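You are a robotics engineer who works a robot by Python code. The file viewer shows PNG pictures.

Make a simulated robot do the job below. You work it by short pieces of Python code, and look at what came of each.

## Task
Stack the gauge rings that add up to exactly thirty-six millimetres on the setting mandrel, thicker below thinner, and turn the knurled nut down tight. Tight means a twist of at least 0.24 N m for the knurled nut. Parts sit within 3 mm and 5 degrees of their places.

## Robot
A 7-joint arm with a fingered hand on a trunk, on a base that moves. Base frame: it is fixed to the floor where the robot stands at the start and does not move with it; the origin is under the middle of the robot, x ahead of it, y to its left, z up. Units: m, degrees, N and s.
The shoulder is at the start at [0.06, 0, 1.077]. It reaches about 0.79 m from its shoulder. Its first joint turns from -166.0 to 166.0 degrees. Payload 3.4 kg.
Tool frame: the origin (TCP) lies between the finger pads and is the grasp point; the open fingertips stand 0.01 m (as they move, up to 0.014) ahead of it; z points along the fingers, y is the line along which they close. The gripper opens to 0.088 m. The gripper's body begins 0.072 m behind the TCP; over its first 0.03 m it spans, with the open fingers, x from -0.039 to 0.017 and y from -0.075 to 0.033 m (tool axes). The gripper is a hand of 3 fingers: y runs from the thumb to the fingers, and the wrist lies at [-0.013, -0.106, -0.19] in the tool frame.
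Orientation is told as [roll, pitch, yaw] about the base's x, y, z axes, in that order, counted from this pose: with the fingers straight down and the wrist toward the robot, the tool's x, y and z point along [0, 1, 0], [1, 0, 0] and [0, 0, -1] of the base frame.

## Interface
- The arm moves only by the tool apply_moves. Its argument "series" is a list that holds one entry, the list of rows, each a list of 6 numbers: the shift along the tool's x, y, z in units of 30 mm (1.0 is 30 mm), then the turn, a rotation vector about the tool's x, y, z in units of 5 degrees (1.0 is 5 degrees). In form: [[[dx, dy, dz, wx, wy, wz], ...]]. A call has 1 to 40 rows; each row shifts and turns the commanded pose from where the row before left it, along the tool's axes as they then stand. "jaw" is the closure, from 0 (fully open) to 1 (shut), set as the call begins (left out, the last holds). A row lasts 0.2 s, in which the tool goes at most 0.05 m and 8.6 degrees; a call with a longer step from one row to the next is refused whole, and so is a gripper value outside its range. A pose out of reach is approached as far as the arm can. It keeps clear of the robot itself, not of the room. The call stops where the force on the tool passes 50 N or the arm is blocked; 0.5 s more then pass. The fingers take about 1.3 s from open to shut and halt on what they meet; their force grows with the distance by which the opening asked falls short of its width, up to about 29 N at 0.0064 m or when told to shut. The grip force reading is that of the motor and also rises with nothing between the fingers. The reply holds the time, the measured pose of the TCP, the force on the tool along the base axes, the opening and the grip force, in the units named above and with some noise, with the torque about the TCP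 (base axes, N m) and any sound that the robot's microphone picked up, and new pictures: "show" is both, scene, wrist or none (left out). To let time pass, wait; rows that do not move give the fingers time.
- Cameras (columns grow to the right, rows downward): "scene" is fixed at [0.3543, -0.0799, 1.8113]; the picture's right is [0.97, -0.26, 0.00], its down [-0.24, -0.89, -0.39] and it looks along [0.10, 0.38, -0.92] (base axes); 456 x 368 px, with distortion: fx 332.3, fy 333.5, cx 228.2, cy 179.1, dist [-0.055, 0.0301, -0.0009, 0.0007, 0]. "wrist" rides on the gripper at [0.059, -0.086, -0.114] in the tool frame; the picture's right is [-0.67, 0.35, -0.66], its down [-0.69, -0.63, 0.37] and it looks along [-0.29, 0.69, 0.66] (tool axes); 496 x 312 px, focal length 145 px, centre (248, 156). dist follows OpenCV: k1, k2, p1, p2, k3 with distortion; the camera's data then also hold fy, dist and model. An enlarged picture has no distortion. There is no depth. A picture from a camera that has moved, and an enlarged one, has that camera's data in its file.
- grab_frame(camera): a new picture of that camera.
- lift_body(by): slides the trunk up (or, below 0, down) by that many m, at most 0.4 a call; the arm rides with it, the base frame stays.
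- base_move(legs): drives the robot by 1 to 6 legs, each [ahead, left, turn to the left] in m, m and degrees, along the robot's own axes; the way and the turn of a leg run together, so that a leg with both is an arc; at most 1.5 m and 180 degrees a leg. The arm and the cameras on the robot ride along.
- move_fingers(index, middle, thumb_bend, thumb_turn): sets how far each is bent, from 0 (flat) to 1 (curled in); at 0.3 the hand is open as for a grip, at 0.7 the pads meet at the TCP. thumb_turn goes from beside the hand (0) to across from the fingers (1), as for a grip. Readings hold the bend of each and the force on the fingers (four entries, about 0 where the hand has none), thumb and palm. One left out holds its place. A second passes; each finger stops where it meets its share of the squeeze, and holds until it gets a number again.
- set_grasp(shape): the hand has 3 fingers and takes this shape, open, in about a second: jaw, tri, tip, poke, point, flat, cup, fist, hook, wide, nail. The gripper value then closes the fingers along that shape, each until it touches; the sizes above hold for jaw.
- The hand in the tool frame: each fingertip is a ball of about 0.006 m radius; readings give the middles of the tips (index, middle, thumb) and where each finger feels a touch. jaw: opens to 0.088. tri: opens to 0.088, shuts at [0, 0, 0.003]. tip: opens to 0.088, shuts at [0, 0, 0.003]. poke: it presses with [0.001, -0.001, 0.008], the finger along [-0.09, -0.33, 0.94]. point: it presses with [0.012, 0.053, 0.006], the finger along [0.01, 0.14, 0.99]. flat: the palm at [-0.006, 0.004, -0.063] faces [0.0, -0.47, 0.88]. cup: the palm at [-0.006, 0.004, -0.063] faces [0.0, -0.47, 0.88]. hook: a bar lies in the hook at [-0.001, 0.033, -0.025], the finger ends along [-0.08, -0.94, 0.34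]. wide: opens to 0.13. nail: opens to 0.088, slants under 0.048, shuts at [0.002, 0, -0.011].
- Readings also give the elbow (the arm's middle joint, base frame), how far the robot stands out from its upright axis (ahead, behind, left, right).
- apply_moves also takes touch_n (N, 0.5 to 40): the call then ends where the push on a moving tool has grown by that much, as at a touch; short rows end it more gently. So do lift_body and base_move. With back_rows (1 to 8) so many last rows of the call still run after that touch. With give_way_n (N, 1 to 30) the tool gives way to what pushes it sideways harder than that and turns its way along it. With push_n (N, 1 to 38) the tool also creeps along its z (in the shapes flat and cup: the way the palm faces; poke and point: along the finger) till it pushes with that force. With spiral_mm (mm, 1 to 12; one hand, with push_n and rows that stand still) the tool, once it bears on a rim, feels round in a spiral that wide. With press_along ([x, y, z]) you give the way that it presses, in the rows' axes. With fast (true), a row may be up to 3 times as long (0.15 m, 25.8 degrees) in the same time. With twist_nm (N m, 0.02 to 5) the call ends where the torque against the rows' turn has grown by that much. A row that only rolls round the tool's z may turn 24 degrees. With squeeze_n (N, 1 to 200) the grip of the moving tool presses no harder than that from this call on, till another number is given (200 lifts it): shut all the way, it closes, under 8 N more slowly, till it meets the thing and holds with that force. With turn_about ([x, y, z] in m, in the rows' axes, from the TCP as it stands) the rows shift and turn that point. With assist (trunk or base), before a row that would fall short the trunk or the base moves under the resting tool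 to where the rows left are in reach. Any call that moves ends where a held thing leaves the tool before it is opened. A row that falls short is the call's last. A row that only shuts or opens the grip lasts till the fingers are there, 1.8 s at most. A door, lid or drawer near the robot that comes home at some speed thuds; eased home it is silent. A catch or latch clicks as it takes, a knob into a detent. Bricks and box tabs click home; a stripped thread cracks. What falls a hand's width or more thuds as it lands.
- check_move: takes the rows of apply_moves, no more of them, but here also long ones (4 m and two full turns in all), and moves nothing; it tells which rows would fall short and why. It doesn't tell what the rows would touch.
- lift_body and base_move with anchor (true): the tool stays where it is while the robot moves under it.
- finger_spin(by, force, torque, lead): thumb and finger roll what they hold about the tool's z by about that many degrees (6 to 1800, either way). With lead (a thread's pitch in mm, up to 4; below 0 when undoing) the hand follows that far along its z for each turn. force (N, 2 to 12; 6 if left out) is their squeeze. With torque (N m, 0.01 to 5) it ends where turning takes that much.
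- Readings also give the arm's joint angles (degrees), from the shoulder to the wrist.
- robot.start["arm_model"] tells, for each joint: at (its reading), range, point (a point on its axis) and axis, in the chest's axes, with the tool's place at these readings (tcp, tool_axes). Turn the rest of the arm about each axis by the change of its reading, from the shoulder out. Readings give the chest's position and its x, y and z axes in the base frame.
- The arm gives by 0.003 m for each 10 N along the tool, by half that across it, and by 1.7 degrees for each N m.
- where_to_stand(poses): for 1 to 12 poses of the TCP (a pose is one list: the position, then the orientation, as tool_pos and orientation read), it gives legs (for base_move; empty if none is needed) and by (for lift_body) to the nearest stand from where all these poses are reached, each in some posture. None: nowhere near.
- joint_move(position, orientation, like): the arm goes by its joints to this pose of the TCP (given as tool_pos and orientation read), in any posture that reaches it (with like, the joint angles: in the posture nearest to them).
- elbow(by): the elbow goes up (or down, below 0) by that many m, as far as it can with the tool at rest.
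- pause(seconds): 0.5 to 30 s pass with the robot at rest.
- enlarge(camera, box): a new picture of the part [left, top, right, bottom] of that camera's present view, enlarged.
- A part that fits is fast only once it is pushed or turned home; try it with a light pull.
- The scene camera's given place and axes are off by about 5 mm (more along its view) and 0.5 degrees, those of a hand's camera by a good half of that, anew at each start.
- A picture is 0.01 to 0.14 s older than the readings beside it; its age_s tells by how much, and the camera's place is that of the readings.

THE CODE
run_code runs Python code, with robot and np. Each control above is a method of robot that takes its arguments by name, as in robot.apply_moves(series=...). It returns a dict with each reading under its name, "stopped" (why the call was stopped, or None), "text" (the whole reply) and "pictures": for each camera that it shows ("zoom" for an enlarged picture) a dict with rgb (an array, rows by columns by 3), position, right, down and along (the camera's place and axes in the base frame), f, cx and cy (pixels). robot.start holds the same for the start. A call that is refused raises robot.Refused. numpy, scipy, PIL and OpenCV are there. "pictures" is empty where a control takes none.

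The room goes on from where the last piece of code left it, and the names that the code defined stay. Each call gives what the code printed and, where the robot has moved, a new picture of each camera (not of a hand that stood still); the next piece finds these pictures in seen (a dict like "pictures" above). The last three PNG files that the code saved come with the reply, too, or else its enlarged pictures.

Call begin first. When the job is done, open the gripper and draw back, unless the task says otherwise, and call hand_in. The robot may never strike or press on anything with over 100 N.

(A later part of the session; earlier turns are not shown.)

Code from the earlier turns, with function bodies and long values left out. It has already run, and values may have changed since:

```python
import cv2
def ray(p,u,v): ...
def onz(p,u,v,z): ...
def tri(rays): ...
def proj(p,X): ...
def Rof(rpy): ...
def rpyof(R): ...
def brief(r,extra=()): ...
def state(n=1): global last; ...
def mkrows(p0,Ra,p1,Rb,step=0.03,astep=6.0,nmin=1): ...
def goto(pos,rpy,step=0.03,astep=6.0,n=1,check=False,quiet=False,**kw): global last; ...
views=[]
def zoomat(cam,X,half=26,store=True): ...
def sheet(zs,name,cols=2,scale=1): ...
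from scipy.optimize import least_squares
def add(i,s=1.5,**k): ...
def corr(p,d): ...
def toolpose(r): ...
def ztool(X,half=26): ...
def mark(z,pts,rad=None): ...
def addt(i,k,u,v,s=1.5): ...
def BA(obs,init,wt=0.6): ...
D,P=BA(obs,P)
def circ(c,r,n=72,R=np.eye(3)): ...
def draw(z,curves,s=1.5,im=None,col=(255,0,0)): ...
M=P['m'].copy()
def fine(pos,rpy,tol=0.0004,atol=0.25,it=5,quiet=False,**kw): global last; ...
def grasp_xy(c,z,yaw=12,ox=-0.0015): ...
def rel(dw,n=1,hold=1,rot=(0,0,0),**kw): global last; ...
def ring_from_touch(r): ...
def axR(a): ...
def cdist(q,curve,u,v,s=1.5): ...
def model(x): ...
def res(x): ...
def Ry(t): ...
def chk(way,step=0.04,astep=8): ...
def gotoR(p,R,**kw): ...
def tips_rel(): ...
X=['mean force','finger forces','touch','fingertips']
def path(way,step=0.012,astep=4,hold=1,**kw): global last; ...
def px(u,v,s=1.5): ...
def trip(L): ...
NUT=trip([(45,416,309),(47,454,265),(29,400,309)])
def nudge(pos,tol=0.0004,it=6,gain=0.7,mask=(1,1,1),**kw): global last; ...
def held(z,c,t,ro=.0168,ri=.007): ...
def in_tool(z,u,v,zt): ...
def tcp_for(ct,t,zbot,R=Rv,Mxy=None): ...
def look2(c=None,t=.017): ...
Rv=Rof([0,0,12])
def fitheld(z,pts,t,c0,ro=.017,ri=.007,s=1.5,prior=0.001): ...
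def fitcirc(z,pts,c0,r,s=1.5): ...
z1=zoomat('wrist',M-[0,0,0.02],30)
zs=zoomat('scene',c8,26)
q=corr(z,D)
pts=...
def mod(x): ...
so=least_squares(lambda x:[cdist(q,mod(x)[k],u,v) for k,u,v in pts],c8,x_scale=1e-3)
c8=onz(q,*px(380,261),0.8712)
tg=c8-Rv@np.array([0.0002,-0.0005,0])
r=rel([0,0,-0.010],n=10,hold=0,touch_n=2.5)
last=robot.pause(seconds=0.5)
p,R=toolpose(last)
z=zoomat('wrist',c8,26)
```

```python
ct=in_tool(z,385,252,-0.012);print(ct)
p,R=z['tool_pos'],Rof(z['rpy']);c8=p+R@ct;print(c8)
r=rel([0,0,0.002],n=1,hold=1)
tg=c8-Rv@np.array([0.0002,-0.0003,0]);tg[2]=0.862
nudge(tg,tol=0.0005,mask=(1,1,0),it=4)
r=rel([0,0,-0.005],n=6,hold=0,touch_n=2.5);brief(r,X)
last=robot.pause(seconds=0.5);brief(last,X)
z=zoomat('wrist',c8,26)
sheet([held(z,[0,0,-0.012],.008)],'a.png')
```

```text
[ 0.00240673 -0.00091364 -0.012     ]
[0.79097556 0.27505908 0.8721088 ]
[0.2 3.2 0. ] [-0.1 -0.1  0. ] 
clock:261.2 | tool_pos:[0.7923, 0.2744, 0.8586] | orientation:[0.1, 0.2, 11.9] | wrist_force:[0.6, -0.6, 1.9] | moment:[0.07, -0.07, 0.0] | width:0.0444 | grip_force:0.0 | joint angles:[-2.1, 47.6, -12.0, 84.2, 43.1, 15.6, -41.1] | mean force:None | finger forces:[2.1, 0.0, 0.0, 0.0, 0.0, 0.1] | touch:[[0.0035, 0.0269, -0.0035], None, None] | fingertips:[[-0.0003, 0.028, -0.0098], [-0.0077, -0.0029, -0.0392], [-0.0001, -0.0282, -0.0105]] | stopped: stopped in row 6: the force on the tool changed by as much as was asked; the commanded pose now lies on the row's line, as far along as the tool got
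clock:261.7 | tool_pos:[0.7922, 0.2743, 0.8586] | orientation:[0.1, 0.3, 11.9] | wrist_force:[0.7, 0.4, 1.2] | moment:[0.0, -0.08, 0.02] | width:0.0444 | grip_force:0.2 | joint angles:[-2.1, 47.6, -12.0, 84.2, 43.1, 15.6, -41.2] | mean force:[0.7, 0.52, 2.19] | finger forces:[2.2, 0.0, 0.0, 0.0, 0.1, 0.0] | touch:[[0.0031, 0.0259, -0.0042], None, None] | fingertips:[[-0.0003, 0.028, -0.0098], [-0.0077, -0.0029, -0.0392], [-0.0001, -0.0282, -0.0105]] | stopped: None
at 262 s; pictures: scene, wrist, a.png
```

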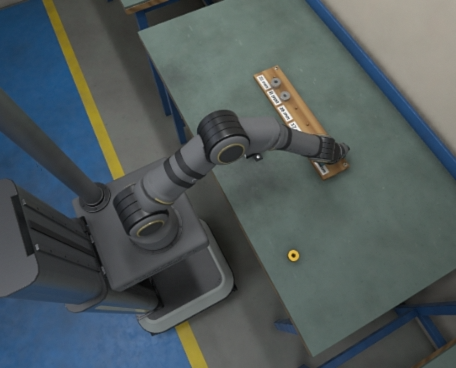

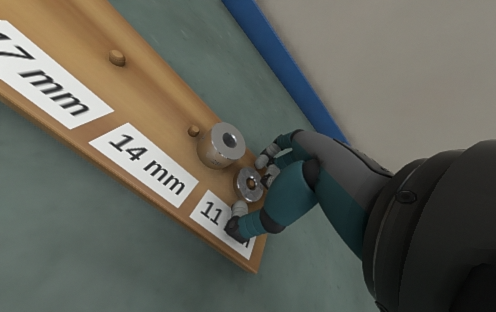

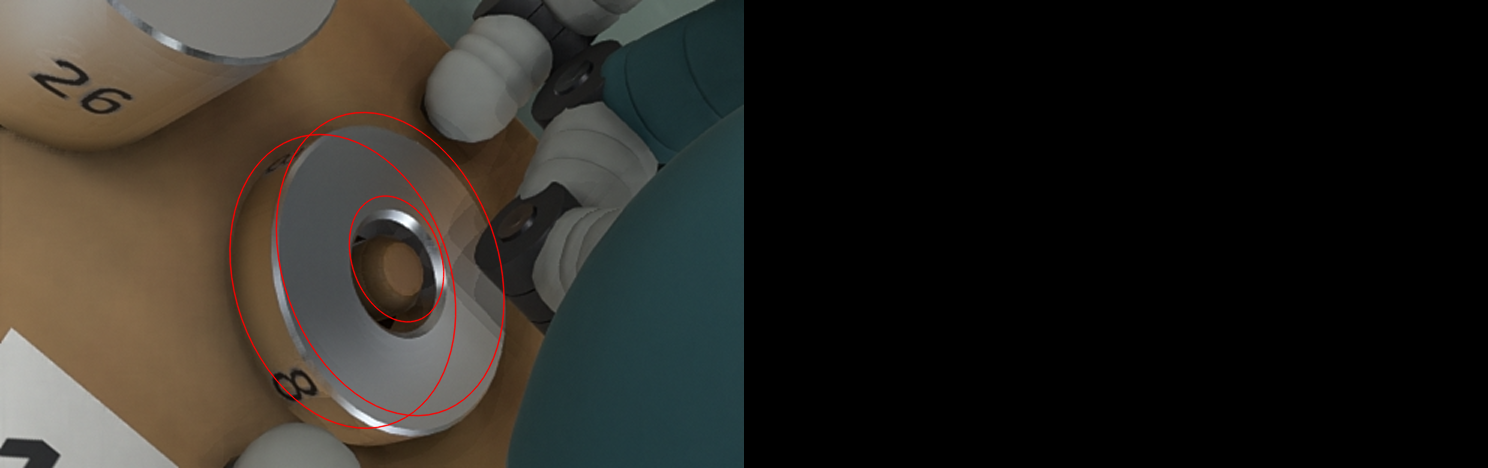

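```python
print(in_tool(z,398,274,-0.012))
last=robot.apply_moves(series=[[[0]*6]*8],jaw=1.0,squeeze_n=6,push_n=3);brief(last,X)
z0=ztool([0,0,-0.012],26)
r=rel([0,0,0.004],n=2,hold=2);brief(last,X)
z1=ztool([0,0,-0.012],26)
last=robot.pause(seconds=4);brief(last,X)
z2=ztool([0,0,-0.012],26)
c=[0,-0.001,-0.012]
sheet([held(z,c,.008) for z in (z0,z1,z2)],'a.png')
```

```text
[-0.00092619 -0.00162469 -0.012     ]
clock:264.8 | tool_pos:[0.793, 0.2737, 0.8601] | orientation:[0.1, 0.2, 11.9] | wrist_force:[-1.0, -0.9, 2.6] | moment:[0.02, -0.08, 0.0] | width:0.0279 | grip_force:5.5 | joint angles:[-2.0, 47.7, -11.9, 84.2, 43.1, 15.4, -41.2] | mean force:[-0.26, -0.81, 3.5] | finger forces:[10.5, 0.1, 0.0, 0.1, 7.3, 0.0] | touch:[[0.0014, 0.0156, -0.007], None, [0.0009, -0.0177, -0.0104]] | fingertips:[[0.0006, 0.0192, -0.0096], [-0.0075, -0.0022, -0.0492], [0.0008, -0.022, -0.0106]] | stopped: None
clock:265.7 | tool_pos:[0.7926, 0.2739, 0.8632] | orientation:[0.1, 0.3, 11.9] | wrist_force:[0.4, -0.9, -0.8] | moment:[0.0, 0.03, 0.01] | width:0.0272 | grip_force:6.6 | joint angles:[-2.4, 47.3, -12.4, 84.3, 42.9, 16.0, -40.8] | mean force:[0.43, -0.19, -0.64] | finger forces:[6.5, 0.1, 0.0, 0.1, 6.4, 0.0] | touch:[[0.0012, 0.016, -0.0092], None, [0.0015, -0.0167, -0.0099]] | fingertips:[[0.0009, 0.0201, -0.0098], [-0.0075, -0.0022, -0.0492], [0.0012, -0.0212, -0.011]] | stopped: None
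clock:269.7 | tool_pos:[0.7926, 0.2738, 0.8632] | orientation:[0.1, 0.3, 11.9] | wrist_force:[-0.1, -0.2, 0.2] | moment:[0.0, 0.02, 0.0] | width:0.0272 | grip_force:6.0 | joint angles:[-2.4, 47.3, -12.4, 84.3, 42.9, 15.9, -40.7] | mean force:[0.02, -0.08, -0.66] | finger forces:[6.6, 0.1, 0.1, 0.0, 6.6, 0.0] | touch:[[0.0009, 0.0162, -0.0088], None, [0.0013, -0.0169, -0.0097]] | fingertips:[[0.0012, 0.0189, -0.0105], [-0.0075, -0.0022, -0.0492], [0.0012, -0.0212, -0.011]] | stopped: None
at 270 s; pictures: scene, wrist, a.png
```

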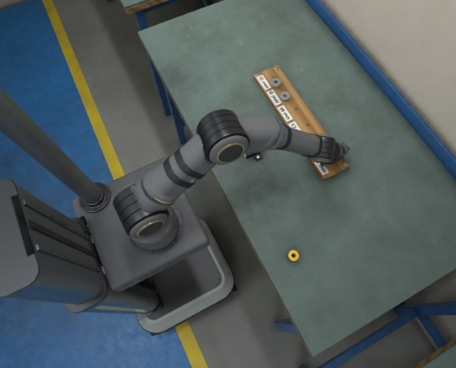

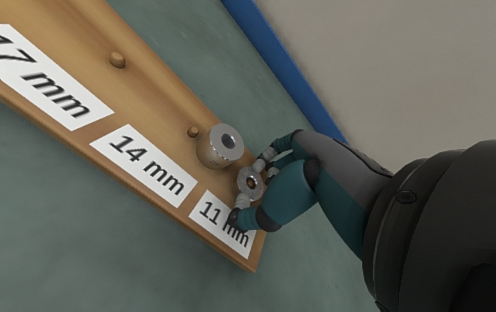

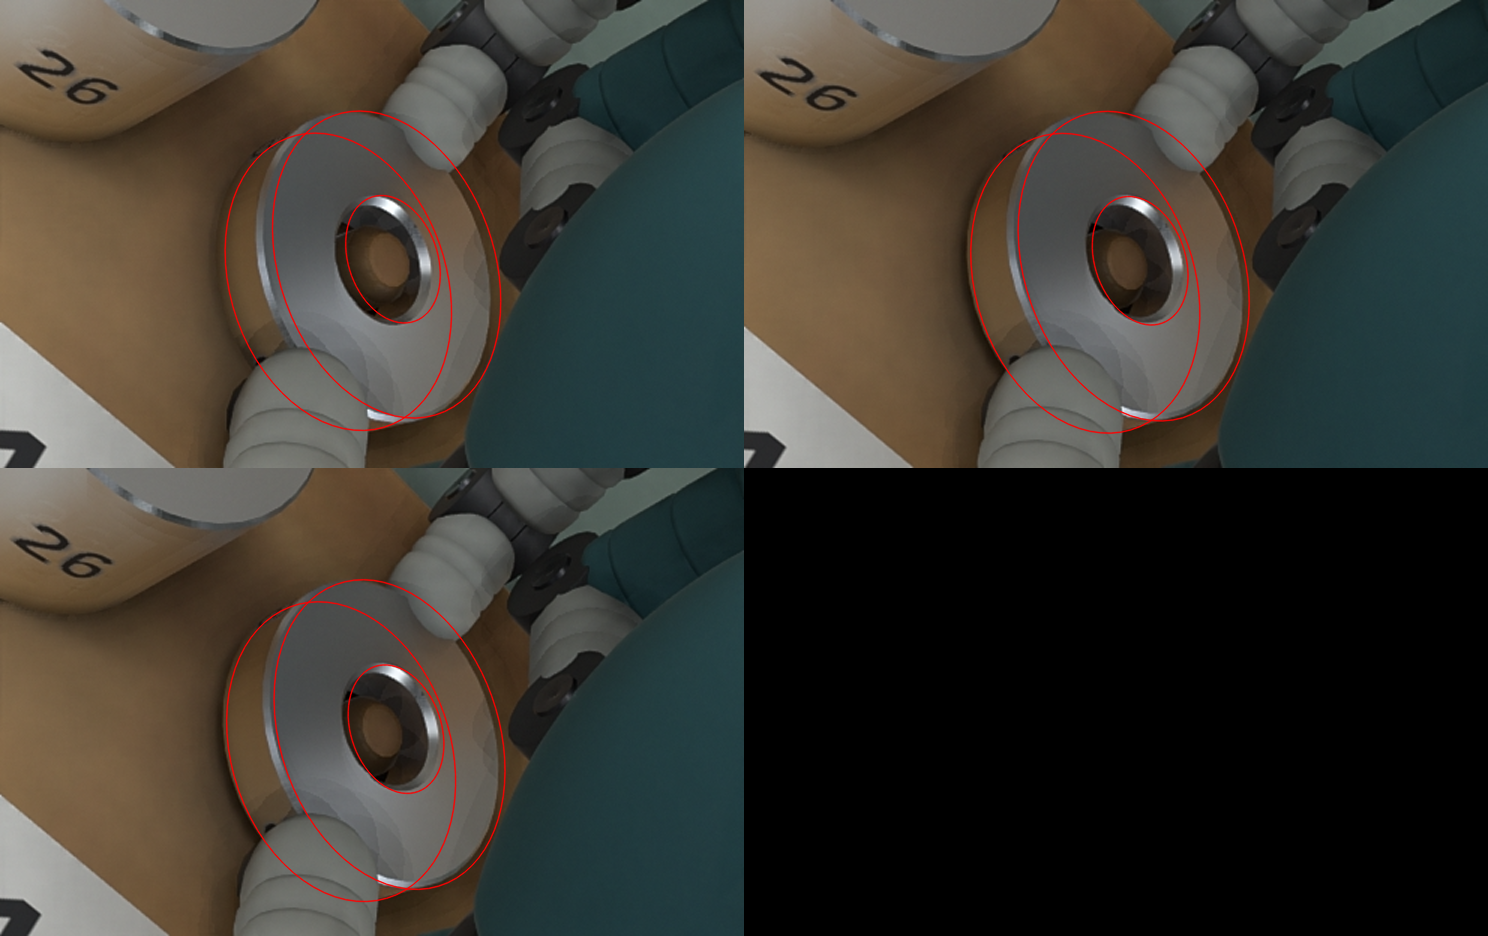

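```python
ct=in_tool(z2,390,259,-0.012);print(ct)
M2=np.array([0.5620,0.4078,0.927])
tg=tcp_for(ct,.008,M2[2]+0.007,Rv,M2);print(tg)
r=rel([0,0,0.010],n=3,hold=0);brief(r,X)
r=path([([0.73,0.27,0.874],Rv),([0.665,0.40,0.874],Rv),([0.65,0.41,tg[2]+0.005],Rv),(tg+[0,0,0.005],Rv)],step=0.012);brief(r,X)
if not r['stopped']:
    nudge(tg,tol=0.0006,it=3)
    z=ztool([0,0,0.004],33);zs=zoomat('scene',M,26)
    im=held(z,ct,.008);im=draw(z,[circ(M2,.004),circ(M2-[0,0,.046],.022)],im=im,col=(0,255,0))
    sheet([im,cv2.resize(zs['rgb'],None,fx=1.25,fy=1.25),draw(z,[])],'a.png');brief(last,X)
```

```text
[ 0.0008332  -0.00159464 -0.012     ]
[0.56373303 0.40731655 0.93      ]
clock:270.8 | tool_pos:[0.7924, 0.2732, 0.8728] | orientation:[0.1, 0.3, 11.9] | wrist_force:[-0.3, -0.3, -0.9] | moment:[-0.03, 0.01, 0.01] | width:0.0272 | grip_force:5.7 | joint angles:[-3.3, 46.2, -13.8, 84.2, 42.2, 17.3, -39.5] | mean force:None | finger forces:[6.6, 0.1, 0.0, 0.0, 6.7, 0.1] | touch:[[0.0013, 0.0154, -0.0089], None, [0.0016, -0.0171, -0.0103]] | fingertips:[[0.0012, 0.0189, -0.0105], [-0.0075, -0.0022, -0.0492], [0.0012, -0.0212, -0.011]] | stopped: None
clock:277.9 | tool_pos:[0.5649, 0.4096, 0.9349] | orientation:[-0.1, 0.0, 12.0] | wrist_force:[-0.9, 1.2, 0.5] | moment:[0.0, 0.01, 0.03] | width:0.0272 | grip_force:6.0 | joint angles:[-95.3, 23.4, -75.5, 130.5, 34.1, 10.9, -3.4] | mean force:None | finger forces:[7.0, 0.1, 0.0, 0.0, 7.0, 0.0] | touch:[[0.0004, 0.015, -0.0094], None, [0.0017, -0.0181, -0.0117]] | fingertips:[[0.0012, 0.0189, -0.0105], [-0.0075, -0.0022, -0.0492], [0.0012, -0.0216, -0.011]] | stopped: None
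[-1.2 -2.3 -4.9] [ 0.8  0.2 -0.9] [-0.5 -1.9  0.3] [ 1.9  1.1 -2. ] 
clock:280.0 | tool_pos:[0.5618, 0.4062, 0.932] | orientation:[-0.1, 0.1, 12.0] | wrist_force:[0.4, -0.2, -0.4] | moment:[0.01, -0.03, 0.0] | width:0.0272 | grip_force:5.8 | joint angles:[-94.4, 23.0, -74.5, 131.1, 34.2, 10.0, -3.8] | mean force:[0.26, -0.02, -0.35] | finger forces:[7.0, 0.0, 0.1, 0.0, 7.0, 0.1] | touch:[[-0.0001, 0.0147, -0.0095], None, [0.0007, -0.0175, -0.0103]] | fingertips:[[0.0012, 0.0189, -0.0105], [-0.0075, -0.0022, -0.0492], [0.0012, -0.0216, -0.011]] | stopped: None
at 280 s; pictures: scene, wrist, a.png
```

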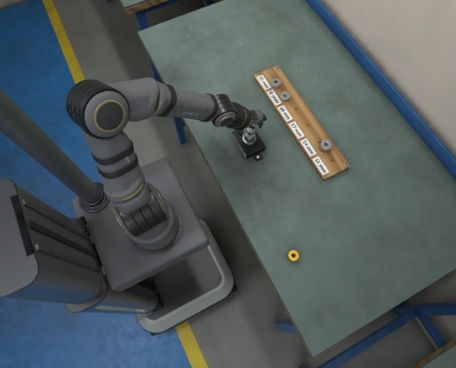

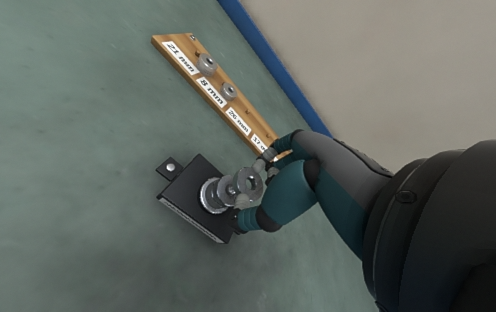

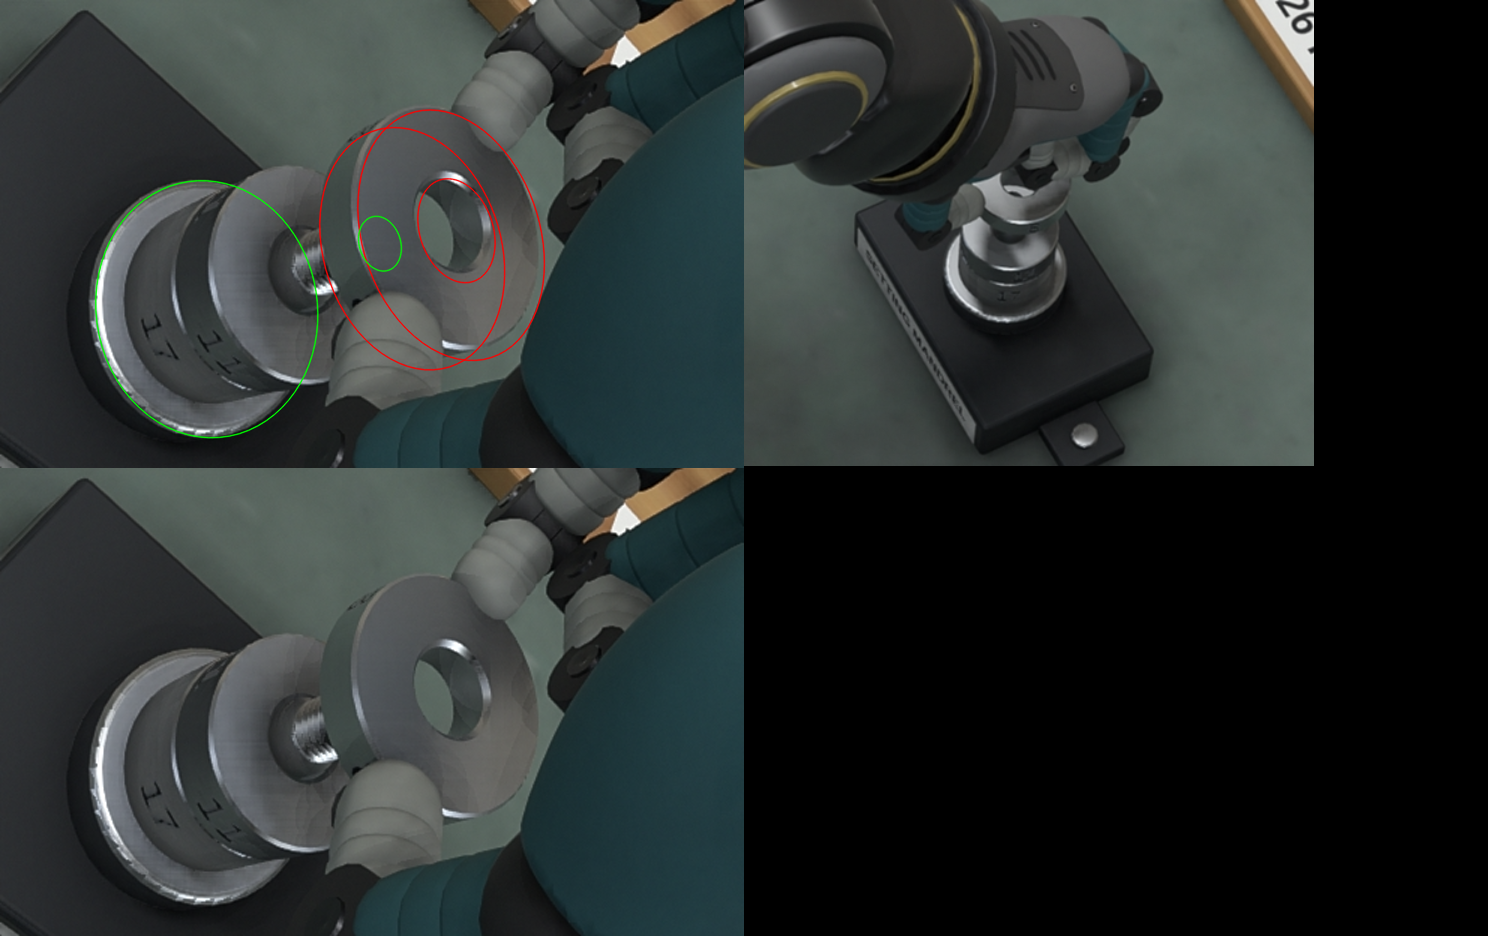

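```python
x,m,bc=fitheld(z,[('i',414,210),('i',446,171),('i',491,228),('i',460,272),('o',351,205),('o',422,107),('o',538,250),('o',465,352),('b',321,225),('b',340,150)],.008,ct)
d=fitcirc(z,[(89,305),(198,180),(120,222),(205,437),(120,395)],M2-[0,0,.046],.022)
e=d-bc;e[2]=0;print(e)
if np.linalg.norm(e)<0.004:
    r=rel(e+[0,0,-0.004],n=2,hold=1,touch_n=2.5);brief(r)
    r=rel([0,0,-0.012],n=8,hold=0,touch_n=2.5);brief(r,X)
    if not r['stopped']:
        r=rel([0,0,-0.014],n=9,hold=0,touch_n=2.5);brief(r,X)
    last=robot.pause(seconds=0.5);brief(last,X)
    z=look2()
```

```text
centre in tool [  0.9   0.  -10.7] tilt [ 2.6 -1.7] [-0.4 -1.2 -0.1  0.7 -0.9  0.7  0.9 -0.6  1.   0.9  1.3  0.5 -0.3]
bottom centre world [0.5613 0.4068 0.9347]
circle [0.5613 0.4083] [ 0.8  0.4 -1.7 -1.1  0.7]
[-4.83579139e-05  1.41898990e-03  0.00000000e+00]
clock:280.9 | tool_pos:[0.5635, 0.4086, 0.9262] | orientation:[-0.1, 0.1, 12.0] | wrist_force:[0.0, -0.7, -0.3] | moment:[-0.03, -0.02, 0.0] | width:0.0272 | grip_force:5.7 | joint angles:[-92.6, 23.1, -72.4, 131.0, 34.7, 9.3, -4.0] | stopped: None
clock:282.9 | tool_pos:[0.5641, 0.4076, 0.9153] | orientation:[-0.1, 0.1, 12.0] | wrist_force:[-0.5, 0.6, -0.8] | moment:[0.01, -0.01, 0.02] | width:0.0272 | grip_force:6.0 | joint angles:[-87.4, 23.0, -66.6, 131.4, 35.7, 6.6, -5.0] | mean force:None | finger forces:[6.1, 0.0, 0.0, 0.0, 6.6, 0.0] | touch:[[0.0008, 0.0152, -0.0097], None, [0.0017, -0.0181, -0.011]] | fingertips:[[0.0012, 0.0189, -0.0105], [-0.0075, -0.0022, -0.0492], [0.0021, -0.0225, -0.0108]] | stopped: None
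clock:284.9 | tool_pos:[0.564, 0.4074, 0.907] | orientation:[-0.1, 0.0, 12.0] | wrist_force:[-0.7, 0.5, -0.5] | moment:[-0.02, -0.01, -0.02] | width:0.028 | grip_force:5.6 | joint angles:[-84.0, 22.9, -62.7, 131.6, 36.3, 4.9, -5.5] | mean force:None | finger forces:[6.8, 0.0, 0.0, 0.0, 9.9, 0.0] | touch:[[0.0009, 0.0154, -0.0109], None, [0.0017, -0.0169, -0.0097]] | fingertips:[[0.001, 0.019, -0.0111], [-0.0075, -0.0022, -0.0492], [0.0011, -0.0204, -0.011]] | stopped: stopped in row 7: the force on the tool changed by as much as was asked; the commanded pose now lies on the row's line, as far along as the tool got
clock:285.4 | tool_pos:[0.5641, 0.4073, 0.9067] | orientation:[-0.1, 0.1, 12.1] | wrist_force:[-3.8, -0.8, 1.2] | moment:[-0.01, -0.02, 0.01] | width:0.028 | grip_force:5.8 | joint angles:[-83.4, 22.9, -62.2, 131.5, 36.3, 4.9, -5.7] | mean force:[-1.69, 0.46, 0.06] | finger forces:[6.0, 0.0, 0.0, 0.0, 10.2, 0.0] | touch:[[0.0016, 0.015, -0.0097], None, [0.002, -0.0177, -0.0099]] | fingertips:[[0.001, 0.019, -0.0111], [-0.0075, -0.0022, -0.0492], [0.0012, -0.0222, -0.0105]] | stopped: None
at 285 s; pictures: scene, wrist, a.png
```

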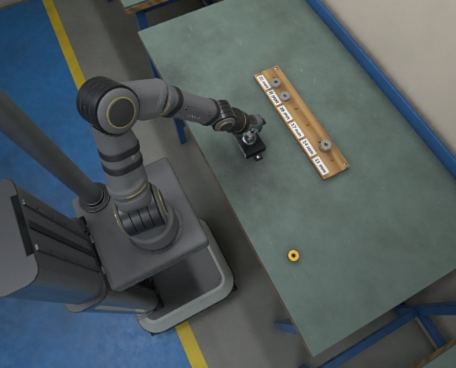

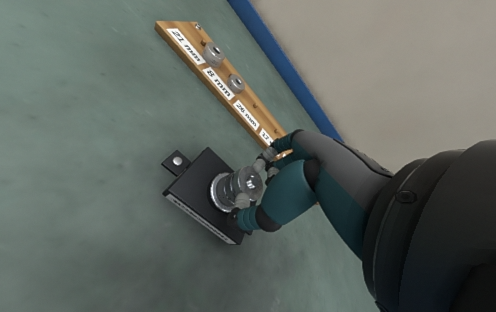

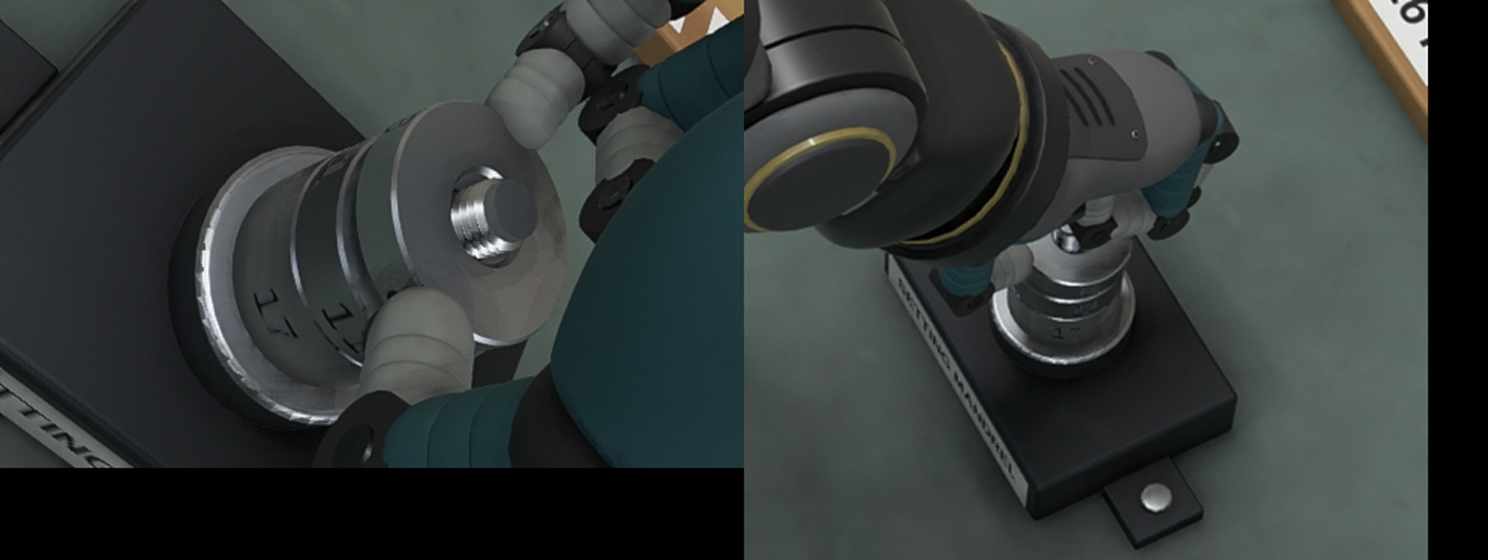

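```python
r=rel([-0.0013,0.0003,0],n=1,hold=2);brief(r,X)
r=rel([0,0,-0.004],n=4,hold=0,touch_n=2.5);brief(r,X)
last=robot.pause(seconds=0.5);brief(last,X)
za=ztool([0,0,0.0],33)
last=robot.apply_moves(series=[[[0]*6]*3],jaw=0.48);brief(last,X)
r=rel([0,0,0.012],n=4,hold=0);r=rel([0,0,0.035],n=3);brief(r)
z1=zoomat('wrist',M-[0,0,0.02],30);zs=zoomat('scene',M-[0,0,0.015],26)
sheet([za,z1,zs],'a.png',scale=1.5)
```

```text
clock:286.0 | tool_pos:[0.564, 0.4074, 0.9067] | orientation:[-0.1, 0.0, 12.0] | wrist_force:[-1.4, -0.6, 1.5] | moment:[0.06, -0.01, 0.03] | width:0.028 | grip_force:5.6 | joint angles:[-83.6, 22.9, -62.3, 131.6, 36.3, 4.8, -5.6] | mean force:[-1.76, -0.24, 1.38] | finger forces:[6.4, 0.1, 0.1, 0.1, 9.7, 0.1] | touch:[[0.0008, 0.0161, -0.0098], None, [0.0018, -0.0172, -0.0095]] | fingertips:[[0.001, 0.019, -0.0111], [-0.0075, -0.0022, -0.0492], [0.0012, -0.0222, -0.0105]] | stopped: None
clock:287.4 | tool_pos:[0.5626, 0.4085, 0.9066] | orientation:[-0.1, 0.0, 12.0] | wrist_force:[-1.9, 0.0, 0.9] | moment:[0.0, -0.05, -0.02] | width:0.0277 | grip_force:6.2 | joint angles:[-83.3, 22.9, -61.8, 131.7, 36.4, 4.5, -5.6] | mean force:None | finger forces:[6.7, 0.0, 0.0, 0.1, 9.6, 0.0] | touch:[[0.001, 0.0161, -0.0101], None, [0.0016, -0.0167, -0.0105]] | fingertips:[[0.001, 0.019, -0.0111], [-0.0075, -0.0022, -0.0492], [0.0011, -0.0214, -0.0117]] | stopped: stopped in row 4: the force on the tool changed by as much as was asked; the commanded pose now lies on the row's line, as far along as the tool got
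clock:287.9 | tool_pos:[0.5626, 0.4085, 0.9066] | orientation:[-0.1, 0.0, 12.0] | wrist_force:[-0.9, -0.2, 0.3] | moment:[0.0, -0.01, -0.01] | width:0.0277 | grip_force:6.2 | joint angles:[-83.3, 22.9, -61.8, 131.7, 36.4, 4.5, -5.6] | mean force:[-1.29, -0.77, 0.91] | finger forces:[6.6, 0.1, 0.0, 0.1, 9.7, 0.0] | touch:[[0.0001, 0.0165, -0.0103], None, [0.0012, -0.0173, -0.0099]] | fingertips:[[0.001, 0.019, -0.0111], [-0.0075, -0.0022, -0.0492], [0.0011, -0.0214, -0.0117]] | stopped: None
clock:289.4 | tool_pos:[0.5627, 0.4082, 0.9066] | orientation:[-0.1, 0.1, 12.0] | wrist_force:[-0.8, -0.3, -0.2] | moment:[-0.03, -0.02, 0.03] | width:0.0452 | grip_force:0.0 | joint angles:[-83.4, 22.9, -61.9, 131.8, 36.4, 4.5, -5.6] | mean force:[-0.74, -0.18, 0.7] | finger forces:[0.1, 0.0, 0.1, 0.0, 0.0, 0.0] | touch:None | fingertips:[[-0.0001, 0.0285, -0.0099], [-0.0072, -0.0028, -0.0399], [0.0003, -0.0304, -0.0105]] | stopped: None
clock:292.7 | tool_pos:[0.5615, 0.4073, 0.9527] | orientation:[-0.1, 0.0, 12.0] | wrist_force:[0.9, 0.7, -0.1] | moment:[0.0, 0.0, 0.01] | width:0.0453 | grip_force:0.0 | joint angles:[-102.7, 23.4, -84.0, 130.3, 31.6, 14.4, -1.4] | stopped: None
at 293 s; pictures: scene, wrist, a.png
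```

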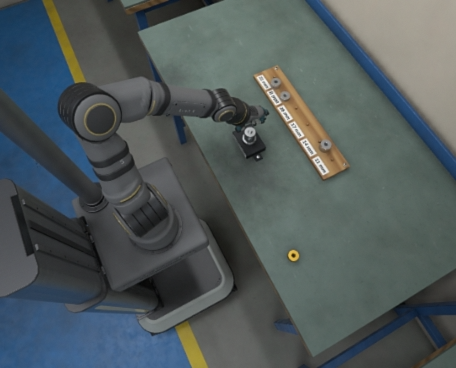

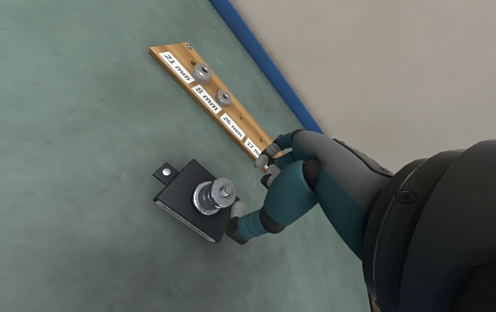

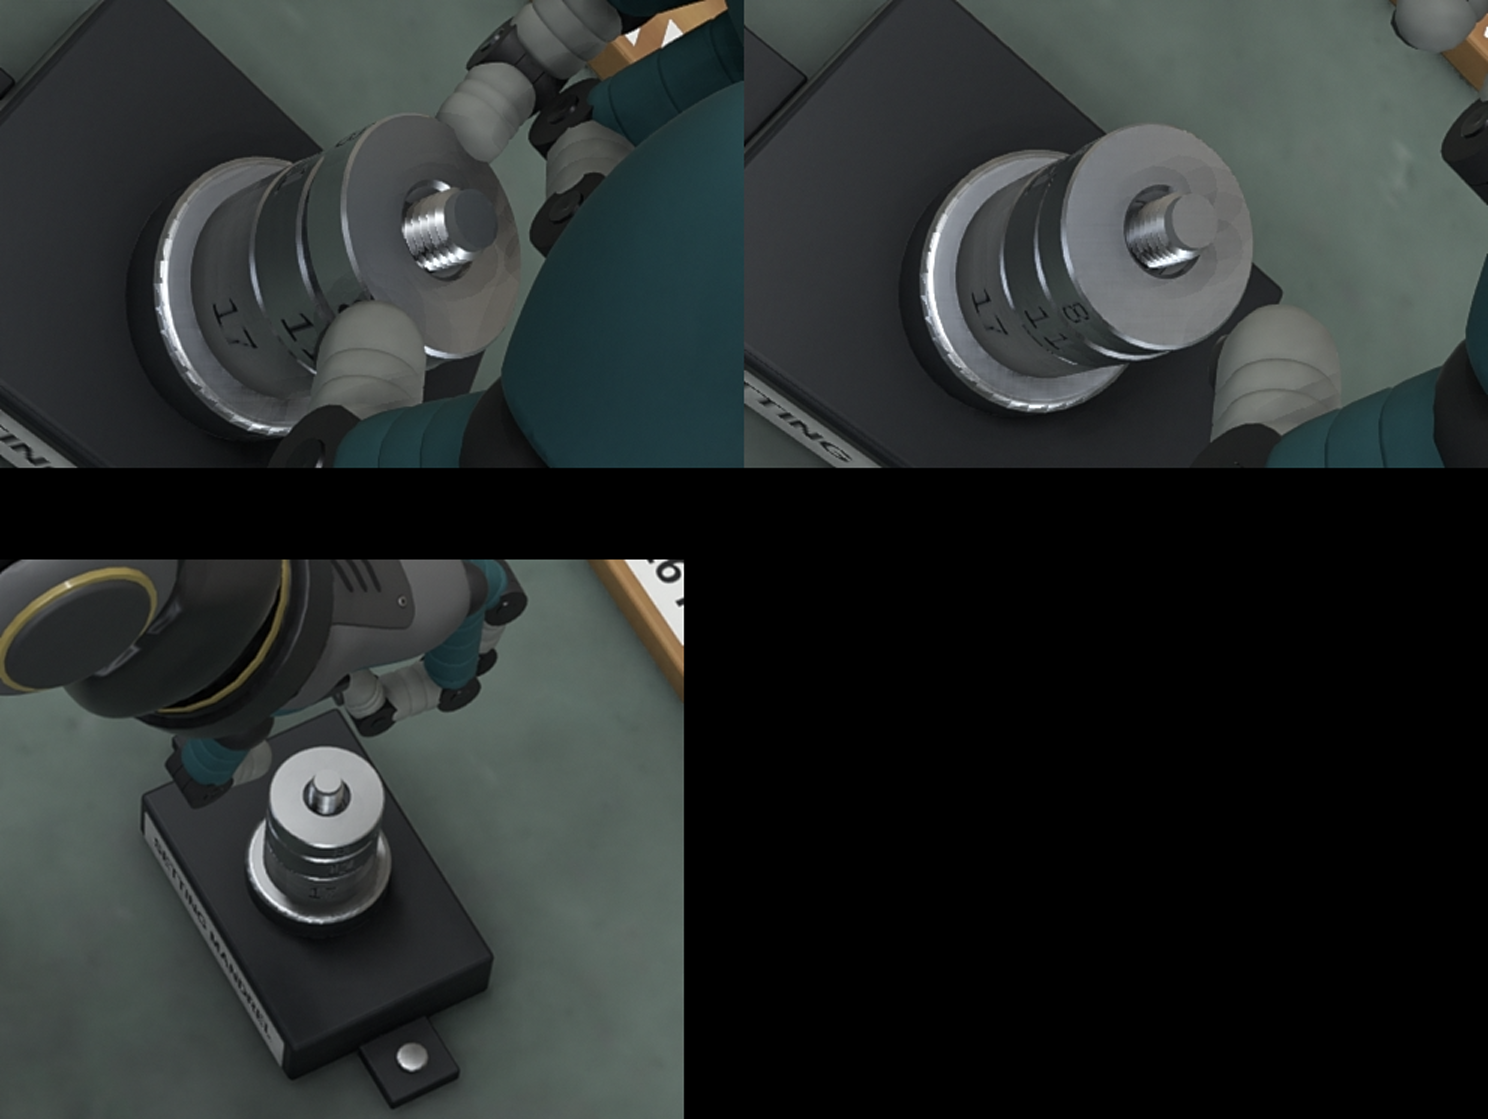

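```python
from scipy.ndimage import map_coordinates
cands=[v for v in views if v['cam']=='wrist' and np.linalg.norm(v['tool_pos'][:2]-M[:2])<0.006 and v['tool_pos'][2]<0.91]
print([(v['id'],v['tool_pos']) for v in cands])
ims=[]
for v,(u0,v0) in zip(cands[:2],[(563,175),(526,207)]):
    q=corr(v,D);top=onz(q,*px(u0,v0),0.927);print(top)
    dirc=q['position']-top;a0=np.arctan2(dirc[1],dirc[0])
    zz=np.arange(0,0.02,0.00005);aa=a0+np.radians(np.arange(-80,81,0.8))
    g=v['rgb'].astype(float).mean(2)
    U=np.zeros((len(zz),len(aa)))
    for j,an in enumerate(aa):
        Xs=top+np.c_[0.0047*np.cos(an)+0*zz,0.0047*np.sin(an)+0*zz,-zz];d=Xs-q['position'];zc=d@q['along']
        U[:,j]=map_coordinates(g,[q['cy']+q['f']*(d@q['down'])/zc,q['cx']+q['f']*(d@q['right'])/zc],order=3)
    ims.append(np.clip(np.dstack([U]*3),0,255).astype(np.uint8))
    seg=U[40:260];seg=seg-cv2.GaussianBlur(seg,(1,0),sigmaX=0.1,sigmaY=20)
    F=np.abs(np.fft.rfft(seg*np.hanning(len(seg))[:,None],4096,axis=0)).mean(1);fr=np.fft.rfftfreq(4096,0.05)
    k=np.argmax(F*(fr>0.3));print('pitch mm',1/fr[k])
sheet(ims,'a.png',scale=2)
```

```text
[(57, array([0.5633, 0.4066, 0.8955])), (68, array([0.5607, 0.4097, 0.9084])), (80, array([0.5641, 0.4073, 0.9067])), (82, array([0.5626, 0.4085, 0.9066]))]
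[0.55814171 0.41187549 0.927     ]
pitch mm 1.4222222222222223
[0.55928958 0.40879445 0.927     ]
pitch mm 1.4628571428571429
at 293 s; pictures: a.png
```

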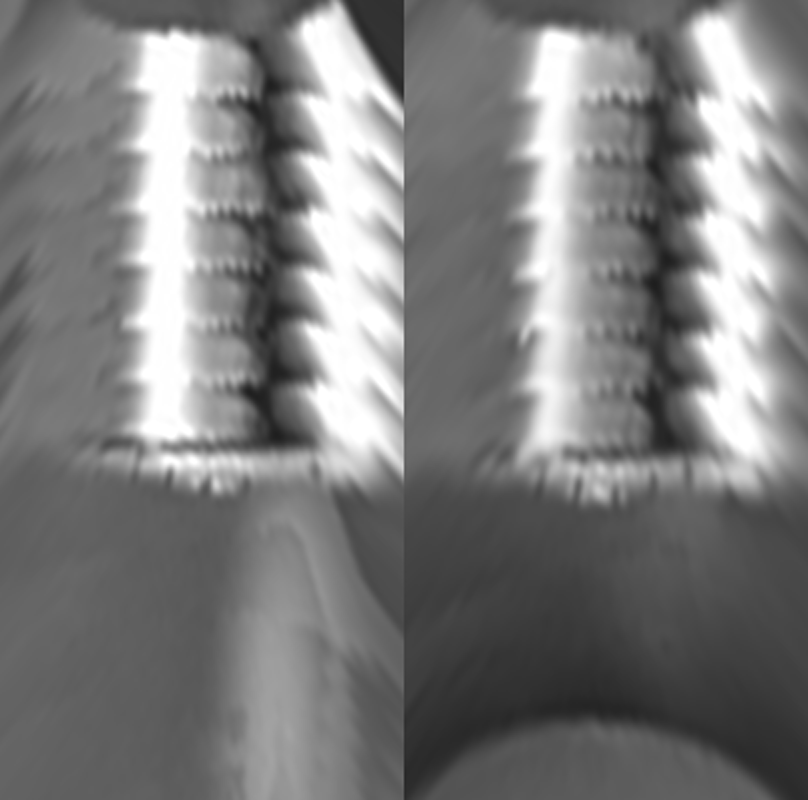

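```python
r=rel([0,0,0.025],n=2)
robot.set_grasp(shape='tip');last=robot.apply_moves(series=[[[0]*6]*3],jaw=0.45);brief(last,X)
Rn=Rof([0,0,12])
way=[([0.60,0.25,0.97],Rn),([NUT[0],NUT[1],0.93],Rn),([NUT[0],NUT[1],0.883],Rn)]
print(chk(way))
r=path(way,step=0.025);brief(r,['elbow'])
last=robot.pause(seconds=0.5)
z=zoomat('wrist',NUT,26);zs=zoomat('scene',NUT,26)
sheet([draw(z,[circ(NUT,.015),circ(NUT,.006),circ(NUT-[0,0,.0125],.0155)]),cv2.resize(zs['rgb'],None,fx=1.25,fy=1.25)],'a.png')
```

```text
clock:295.9 | tool_pos:[0.5623, 0.4076, 0.978] | orientation:[-0.1, 0.1, 12.0] | wrist_force:[-0.3, 0.0, -0.2] | moment:[-0.02, 0.02, 0.0] | width:0.0491 | grip_force:0.1 | joint angles:[-110.7, 24.4, -93.5, 128.8, 29.8, 19.7, -0.2] | mean force:[-0.07, -0.04, -0.01] | finger forces:[0.0, 0.1, 0.0, 0.0, 0.0, 0.0] | touch:None | fingertips:[[-0.0002, 0.0316, 0.0031], [-0.0078, -0.0029, -0.0395], [0.0004, -0.031, 0.0025]] | stopped: None
every row is in reach
fingertips at the last pose, as now bent (base frame): [[0.606, 0.032, 0.879], [0.574, 0.018, 0.921], [0.545, 0.019, 0.879]]
clock:301.0 | tool_pos:[0.5752, 0.0254, 0.8823] | orientation:[-0.1, -0.4, 11.9] | wrist_force:[-0.8, -0.6, 0.0] | moment:[0.0, -0.02, 0.02] | width:0.0491 | grip_force:0.1 | joint angles:[-82.6, -29.0, -130.2, 126.5, 37.1, 13.8, -90.1] | elbow:[0.2652, 0.0497, 1.2927] | stopped: None
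at 301 s; pictures: scene, wrist, a.png
```

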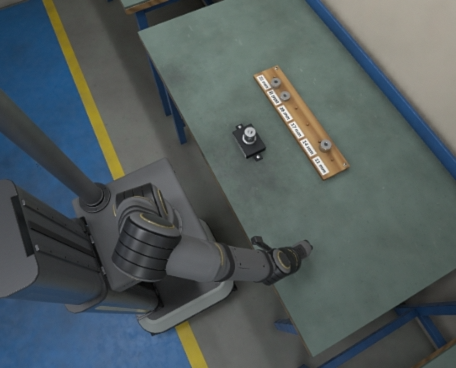

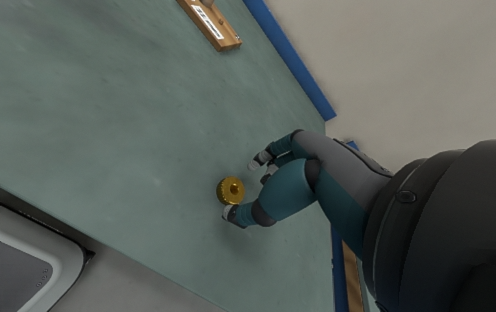

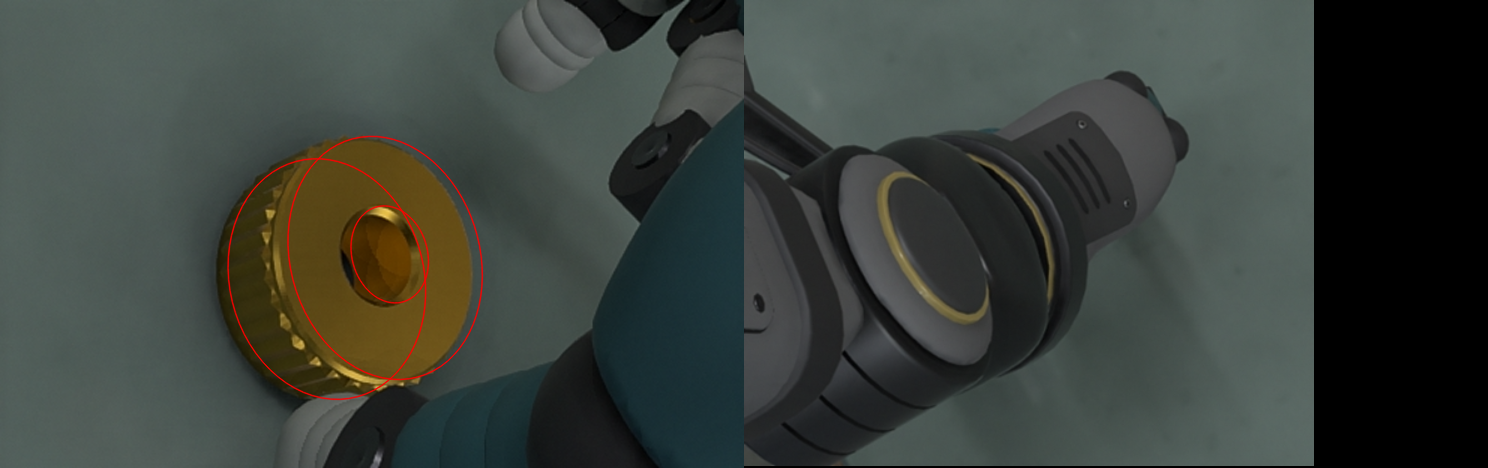

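```python
N2=onz(corr(z,D),*px(380,256),0.863);print(N2)
tg=N2-Rn@np.array([0.0,-0.0012,0]);tg[2]=0.866
r=path([(tg,Rn)],step=0.005,touch_n=3);brief(r)
nudge(tg,tol=0.0005,mask=(1,1,0),it=4)
r=rel([0,0,-0.009],n=9,hold=0,touch_n=2.5);brief(r,X)
last=robot.pause(seconds=0.5);brief(last,X)
z=ztool([0,0,0],26)
sheet([held(z,[0,-0.001,-0.002],.0125,.015,.006),draw(z,[])],'a.png')
```

```text
[0.57553017 0.0253962  0.863     ]
clock:302.9 | tool_pos:[0.5772, 0.0267, 0.8669] | orientation:[0.2, 0.0, 12.0] | wrist_force:[0.1, 0.3, -0.7] | moment:[0.03, -0.01, -0.01] | width:0.0491 | grip_force:0.1 | joint angles:[-84.3, -32.2, -131.7, 126.0, 35.8, 11.6, -90.3] | stopped: None
[-0.5 -1.1 -0. ] [-0.5 -0.1 -0. ] 
clock:305.7 | tool_pos:[0.5765, 0.0258, 0.8589] | orientation:[0.2, 0.0, 12.0] | wrist_force:[-0.1, 0.1, 0.7] | moment:[0.0, -0.02, 0.0] | width:0.0488 | grip_force:0.1 | joint angles:[-84.2, -33.9, -131.9, 125.8, 35.1, 10.6, -90.9] | mean force:None | finger forces:[0.8, 0.0, 0.1, 0.0, 0.1, 0.0] | touch:[[0.0027, 0.0328, 0.0099], None, None] | fingertips:[[-0.0005, 0.0307, 0.0028], [-0.0078, -0.0029, -0.0395], [0.0004, -0.031, 0.0025]] | stopped: stopped in row 8: the force on the tool changed by as much as was asked; the commanded pose now lies on the row's line, as far along as the tool got
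clock:306.2 | tool_pos:[0.5764, 0.0258, 0.8589] | orientation:[0.2, 0.0, 12.0] | wrist_force:[0.2, -0.6, 0.4] | moment:[0.02, 0.0, -0.01] | width:0.0488 | grip_force:0.0 | joint angles:[-84.2, -33.9, -131.9, 125.8, 35.1, 10.6, -90.9] | mean force:[0.3, -0.23, 0.62] | finger forces:[0.7, 0.0, 0.0, 0.0, 0.0, 0.1] | touch:[[0.003, 0.0326, 0.0096], None, None] | fingertips:[[-0.0005, 0.0307, 0.0028], [-0.0078, -0.0029, -0.0395], [0.0004, -0.031, 0.0025]] | stopped: None
at 306 s; pictures: scene, wrist, a.png
```

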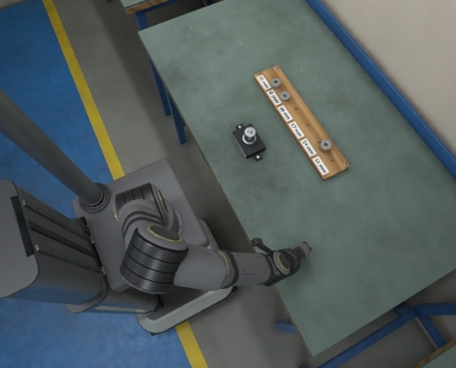

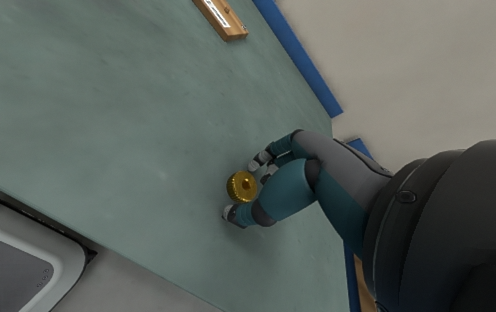

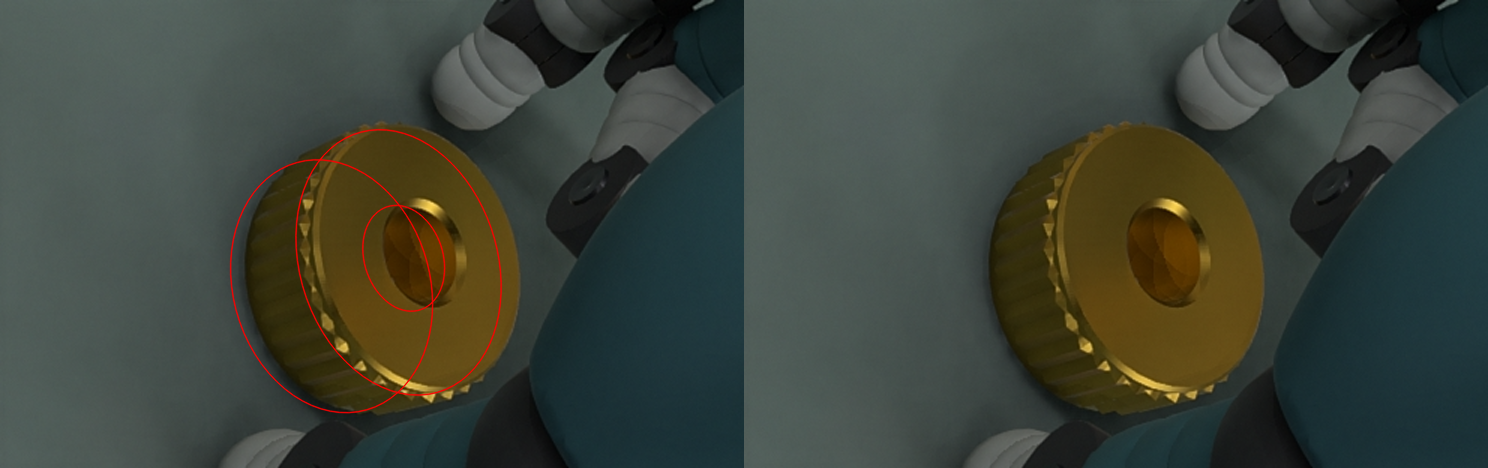

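```python
for zt in (-0.003,-0.004,-0.005): print(in_tool(z,425,253,zt).round(4))
q=corr(z,D);p,R=z['tool_pos'],Rof(z['rpy'])
pts=[('i',383,245),('i',418,198),('i',467,260),('i',432,307),('o',320,240),('o',402,125),('o',520,280),('o',440,385),('b',245,270),('b',262,340),('b',265,200)]
def mod(x): return {'i':circ(p+R@x[:3],.006,200,R),'o':circ(p+R@x[:3],x[3],200,R),'b':circ(p+R@np.array([x[0],x[1],0.009]),x[4],200,R)}
so=least_squares(lambda x:[cdist(q,mod(x)[k],u,v) for k,u,v in pts],[0,0,-0.004,.0145,.016],x_scale=1e-3);print(so.x.round(4),so.fun.round(1))
```

```text
[-0.0017  0.0007 -0.003 ]
[-0.0011 -0.0001 -0.004 ]
[-0.0005 -0.0009 -0.005 ]
[ 0.0003 -0.0017 -0.0064  0.0144  0.0135] [-0.4  0.2 -0.6 -0.7 -0.4 -0.3 -0.2  0.7  0.5 -0.2 -0.2]
at 306 s; pictures: none, as the robot has not moved
```

```python
r=rel([0,0,0.0012],n=1,hold=2);brief(r)
last=robot.apply_moves(series=[[[0]*6]*6],jaw=1.0,squeeze_n=12);brief(last,X)
pgrip=np.array(last['tool_pos'])
z0=ztool([0,0,0.0],26)
r=rel([0,0,0.005],n=2,hold=2);brief(last,X)
z1=ztool([0,0,0.0],26)
last=robot.pause(seconds=4);brief(last,X)
z2=ztool([0,0,0.0],26)
c=[0,-0.001,pgrip[2]-0.8635];print(c)
sheet([held(z,c,.014,.0145,.006) for z in (z0,z1,z2)]+[draw(z2,[])],'a.png')
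```

```text
clock:306.8 | tool_pos:[0.5781, 0.0271, 0.8604] | orientation:[0.2, 0.0, 12.0] | wrist_force:[0.3, 0.2, 0.2] | moment:[0.03, 0.02, -0.02] | width:0.0486 | grip_force:0.0 | joint angles:[-84.5, -33.7, -132.0, 125.7, 35.2, 10.7, -90.6] | stopped: None
clock:309.4 | tool_pos:[0.5781, 0.0271, 0.8602] | orientation:[0.2, 0.0, 12.0] | wrist_force:[-0.2, 0.2, -0.2] | moment:[-0.05, -0.02, 0.01] | width:0.0248 | grip_force:11.7 | joint angles:[-84.5, -33.7, -132.0, 125.7, 35.2, 10.6, -90.6] | mean force:[-0.1, 0.07, -0.04] | finger forces:[11.6, 0.1, 0.0, 0.0, 11.7, 0.0] | touch:[[0.0008, 0.0135, 0.0025], None, [-0.0003, -0.0154, 0.0022]] | fingertips:[[-0.0001, 0.0157, 0.003], [-0.0064, -0.002, -0.0485], [-0.0007, -0.0204, 0.0019]] | stopped: None
clock:310.3 | tool_pos:[0.576, 0.0246, 0.8655] | orientation:[0.2, 0.0, 12.0] | wrist_force:[-0.5, 0.1, -0.6] | moment:[0.0, -0.02, -0.01] | width:0.0248 | grip_force:12.0 | joint angles:[-84.1, -32.5, -131.7, 125.9, 35.3, 11.6, -90.1] | mean force:[0.1, -0.15, -0.71] | finger forces:[11.7, 0.0, 0.0, 0.0, 11.7, 0.1] | touch:[[0.0, 0.0131, 0.003], None, [0.0, -0.0161, 0.0016]] | fingertips:[[-0.0001, 0.0157, 0.003], [-0.0064, -0.002, -0.0485], [-0.0007, -0.0204, 0.0019]] | stopped: None
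clock:314.3 | tool_pos:[0.5759, 0.0245, 0.8654] | orientation:[0.2, 0.0, 12.0] | wrist_force:[0.3, 0.1, 0.1] | moment:[-0.02, -0.03, -0.01] | width:0.0246 | grip_force:12.1 | joint angles:[-84.1, -32.5, -131.7, 125.9, 35.3, 11.5, -90.1] | mean force:[0.04, 0.03, -0.79] | finger forces:[11.2, 0.0, 0.1, 0.0, 11.2, 0.0] | touch:[[-0.0004, 0.0127, 0.0026], None, [-0.0002, -0.0158, 0.0018]] | fingertips:[[-0.0001, 0.0157, 0.003], [-0.0064, -0.002, -0.0485], [-0.0007, -0.0204, 0.0019]] | stopped: None
[0, -0.001, np.float64(-0.0033000000000000806)]
at 314 s; pictures: scene, wrist, a.png
```

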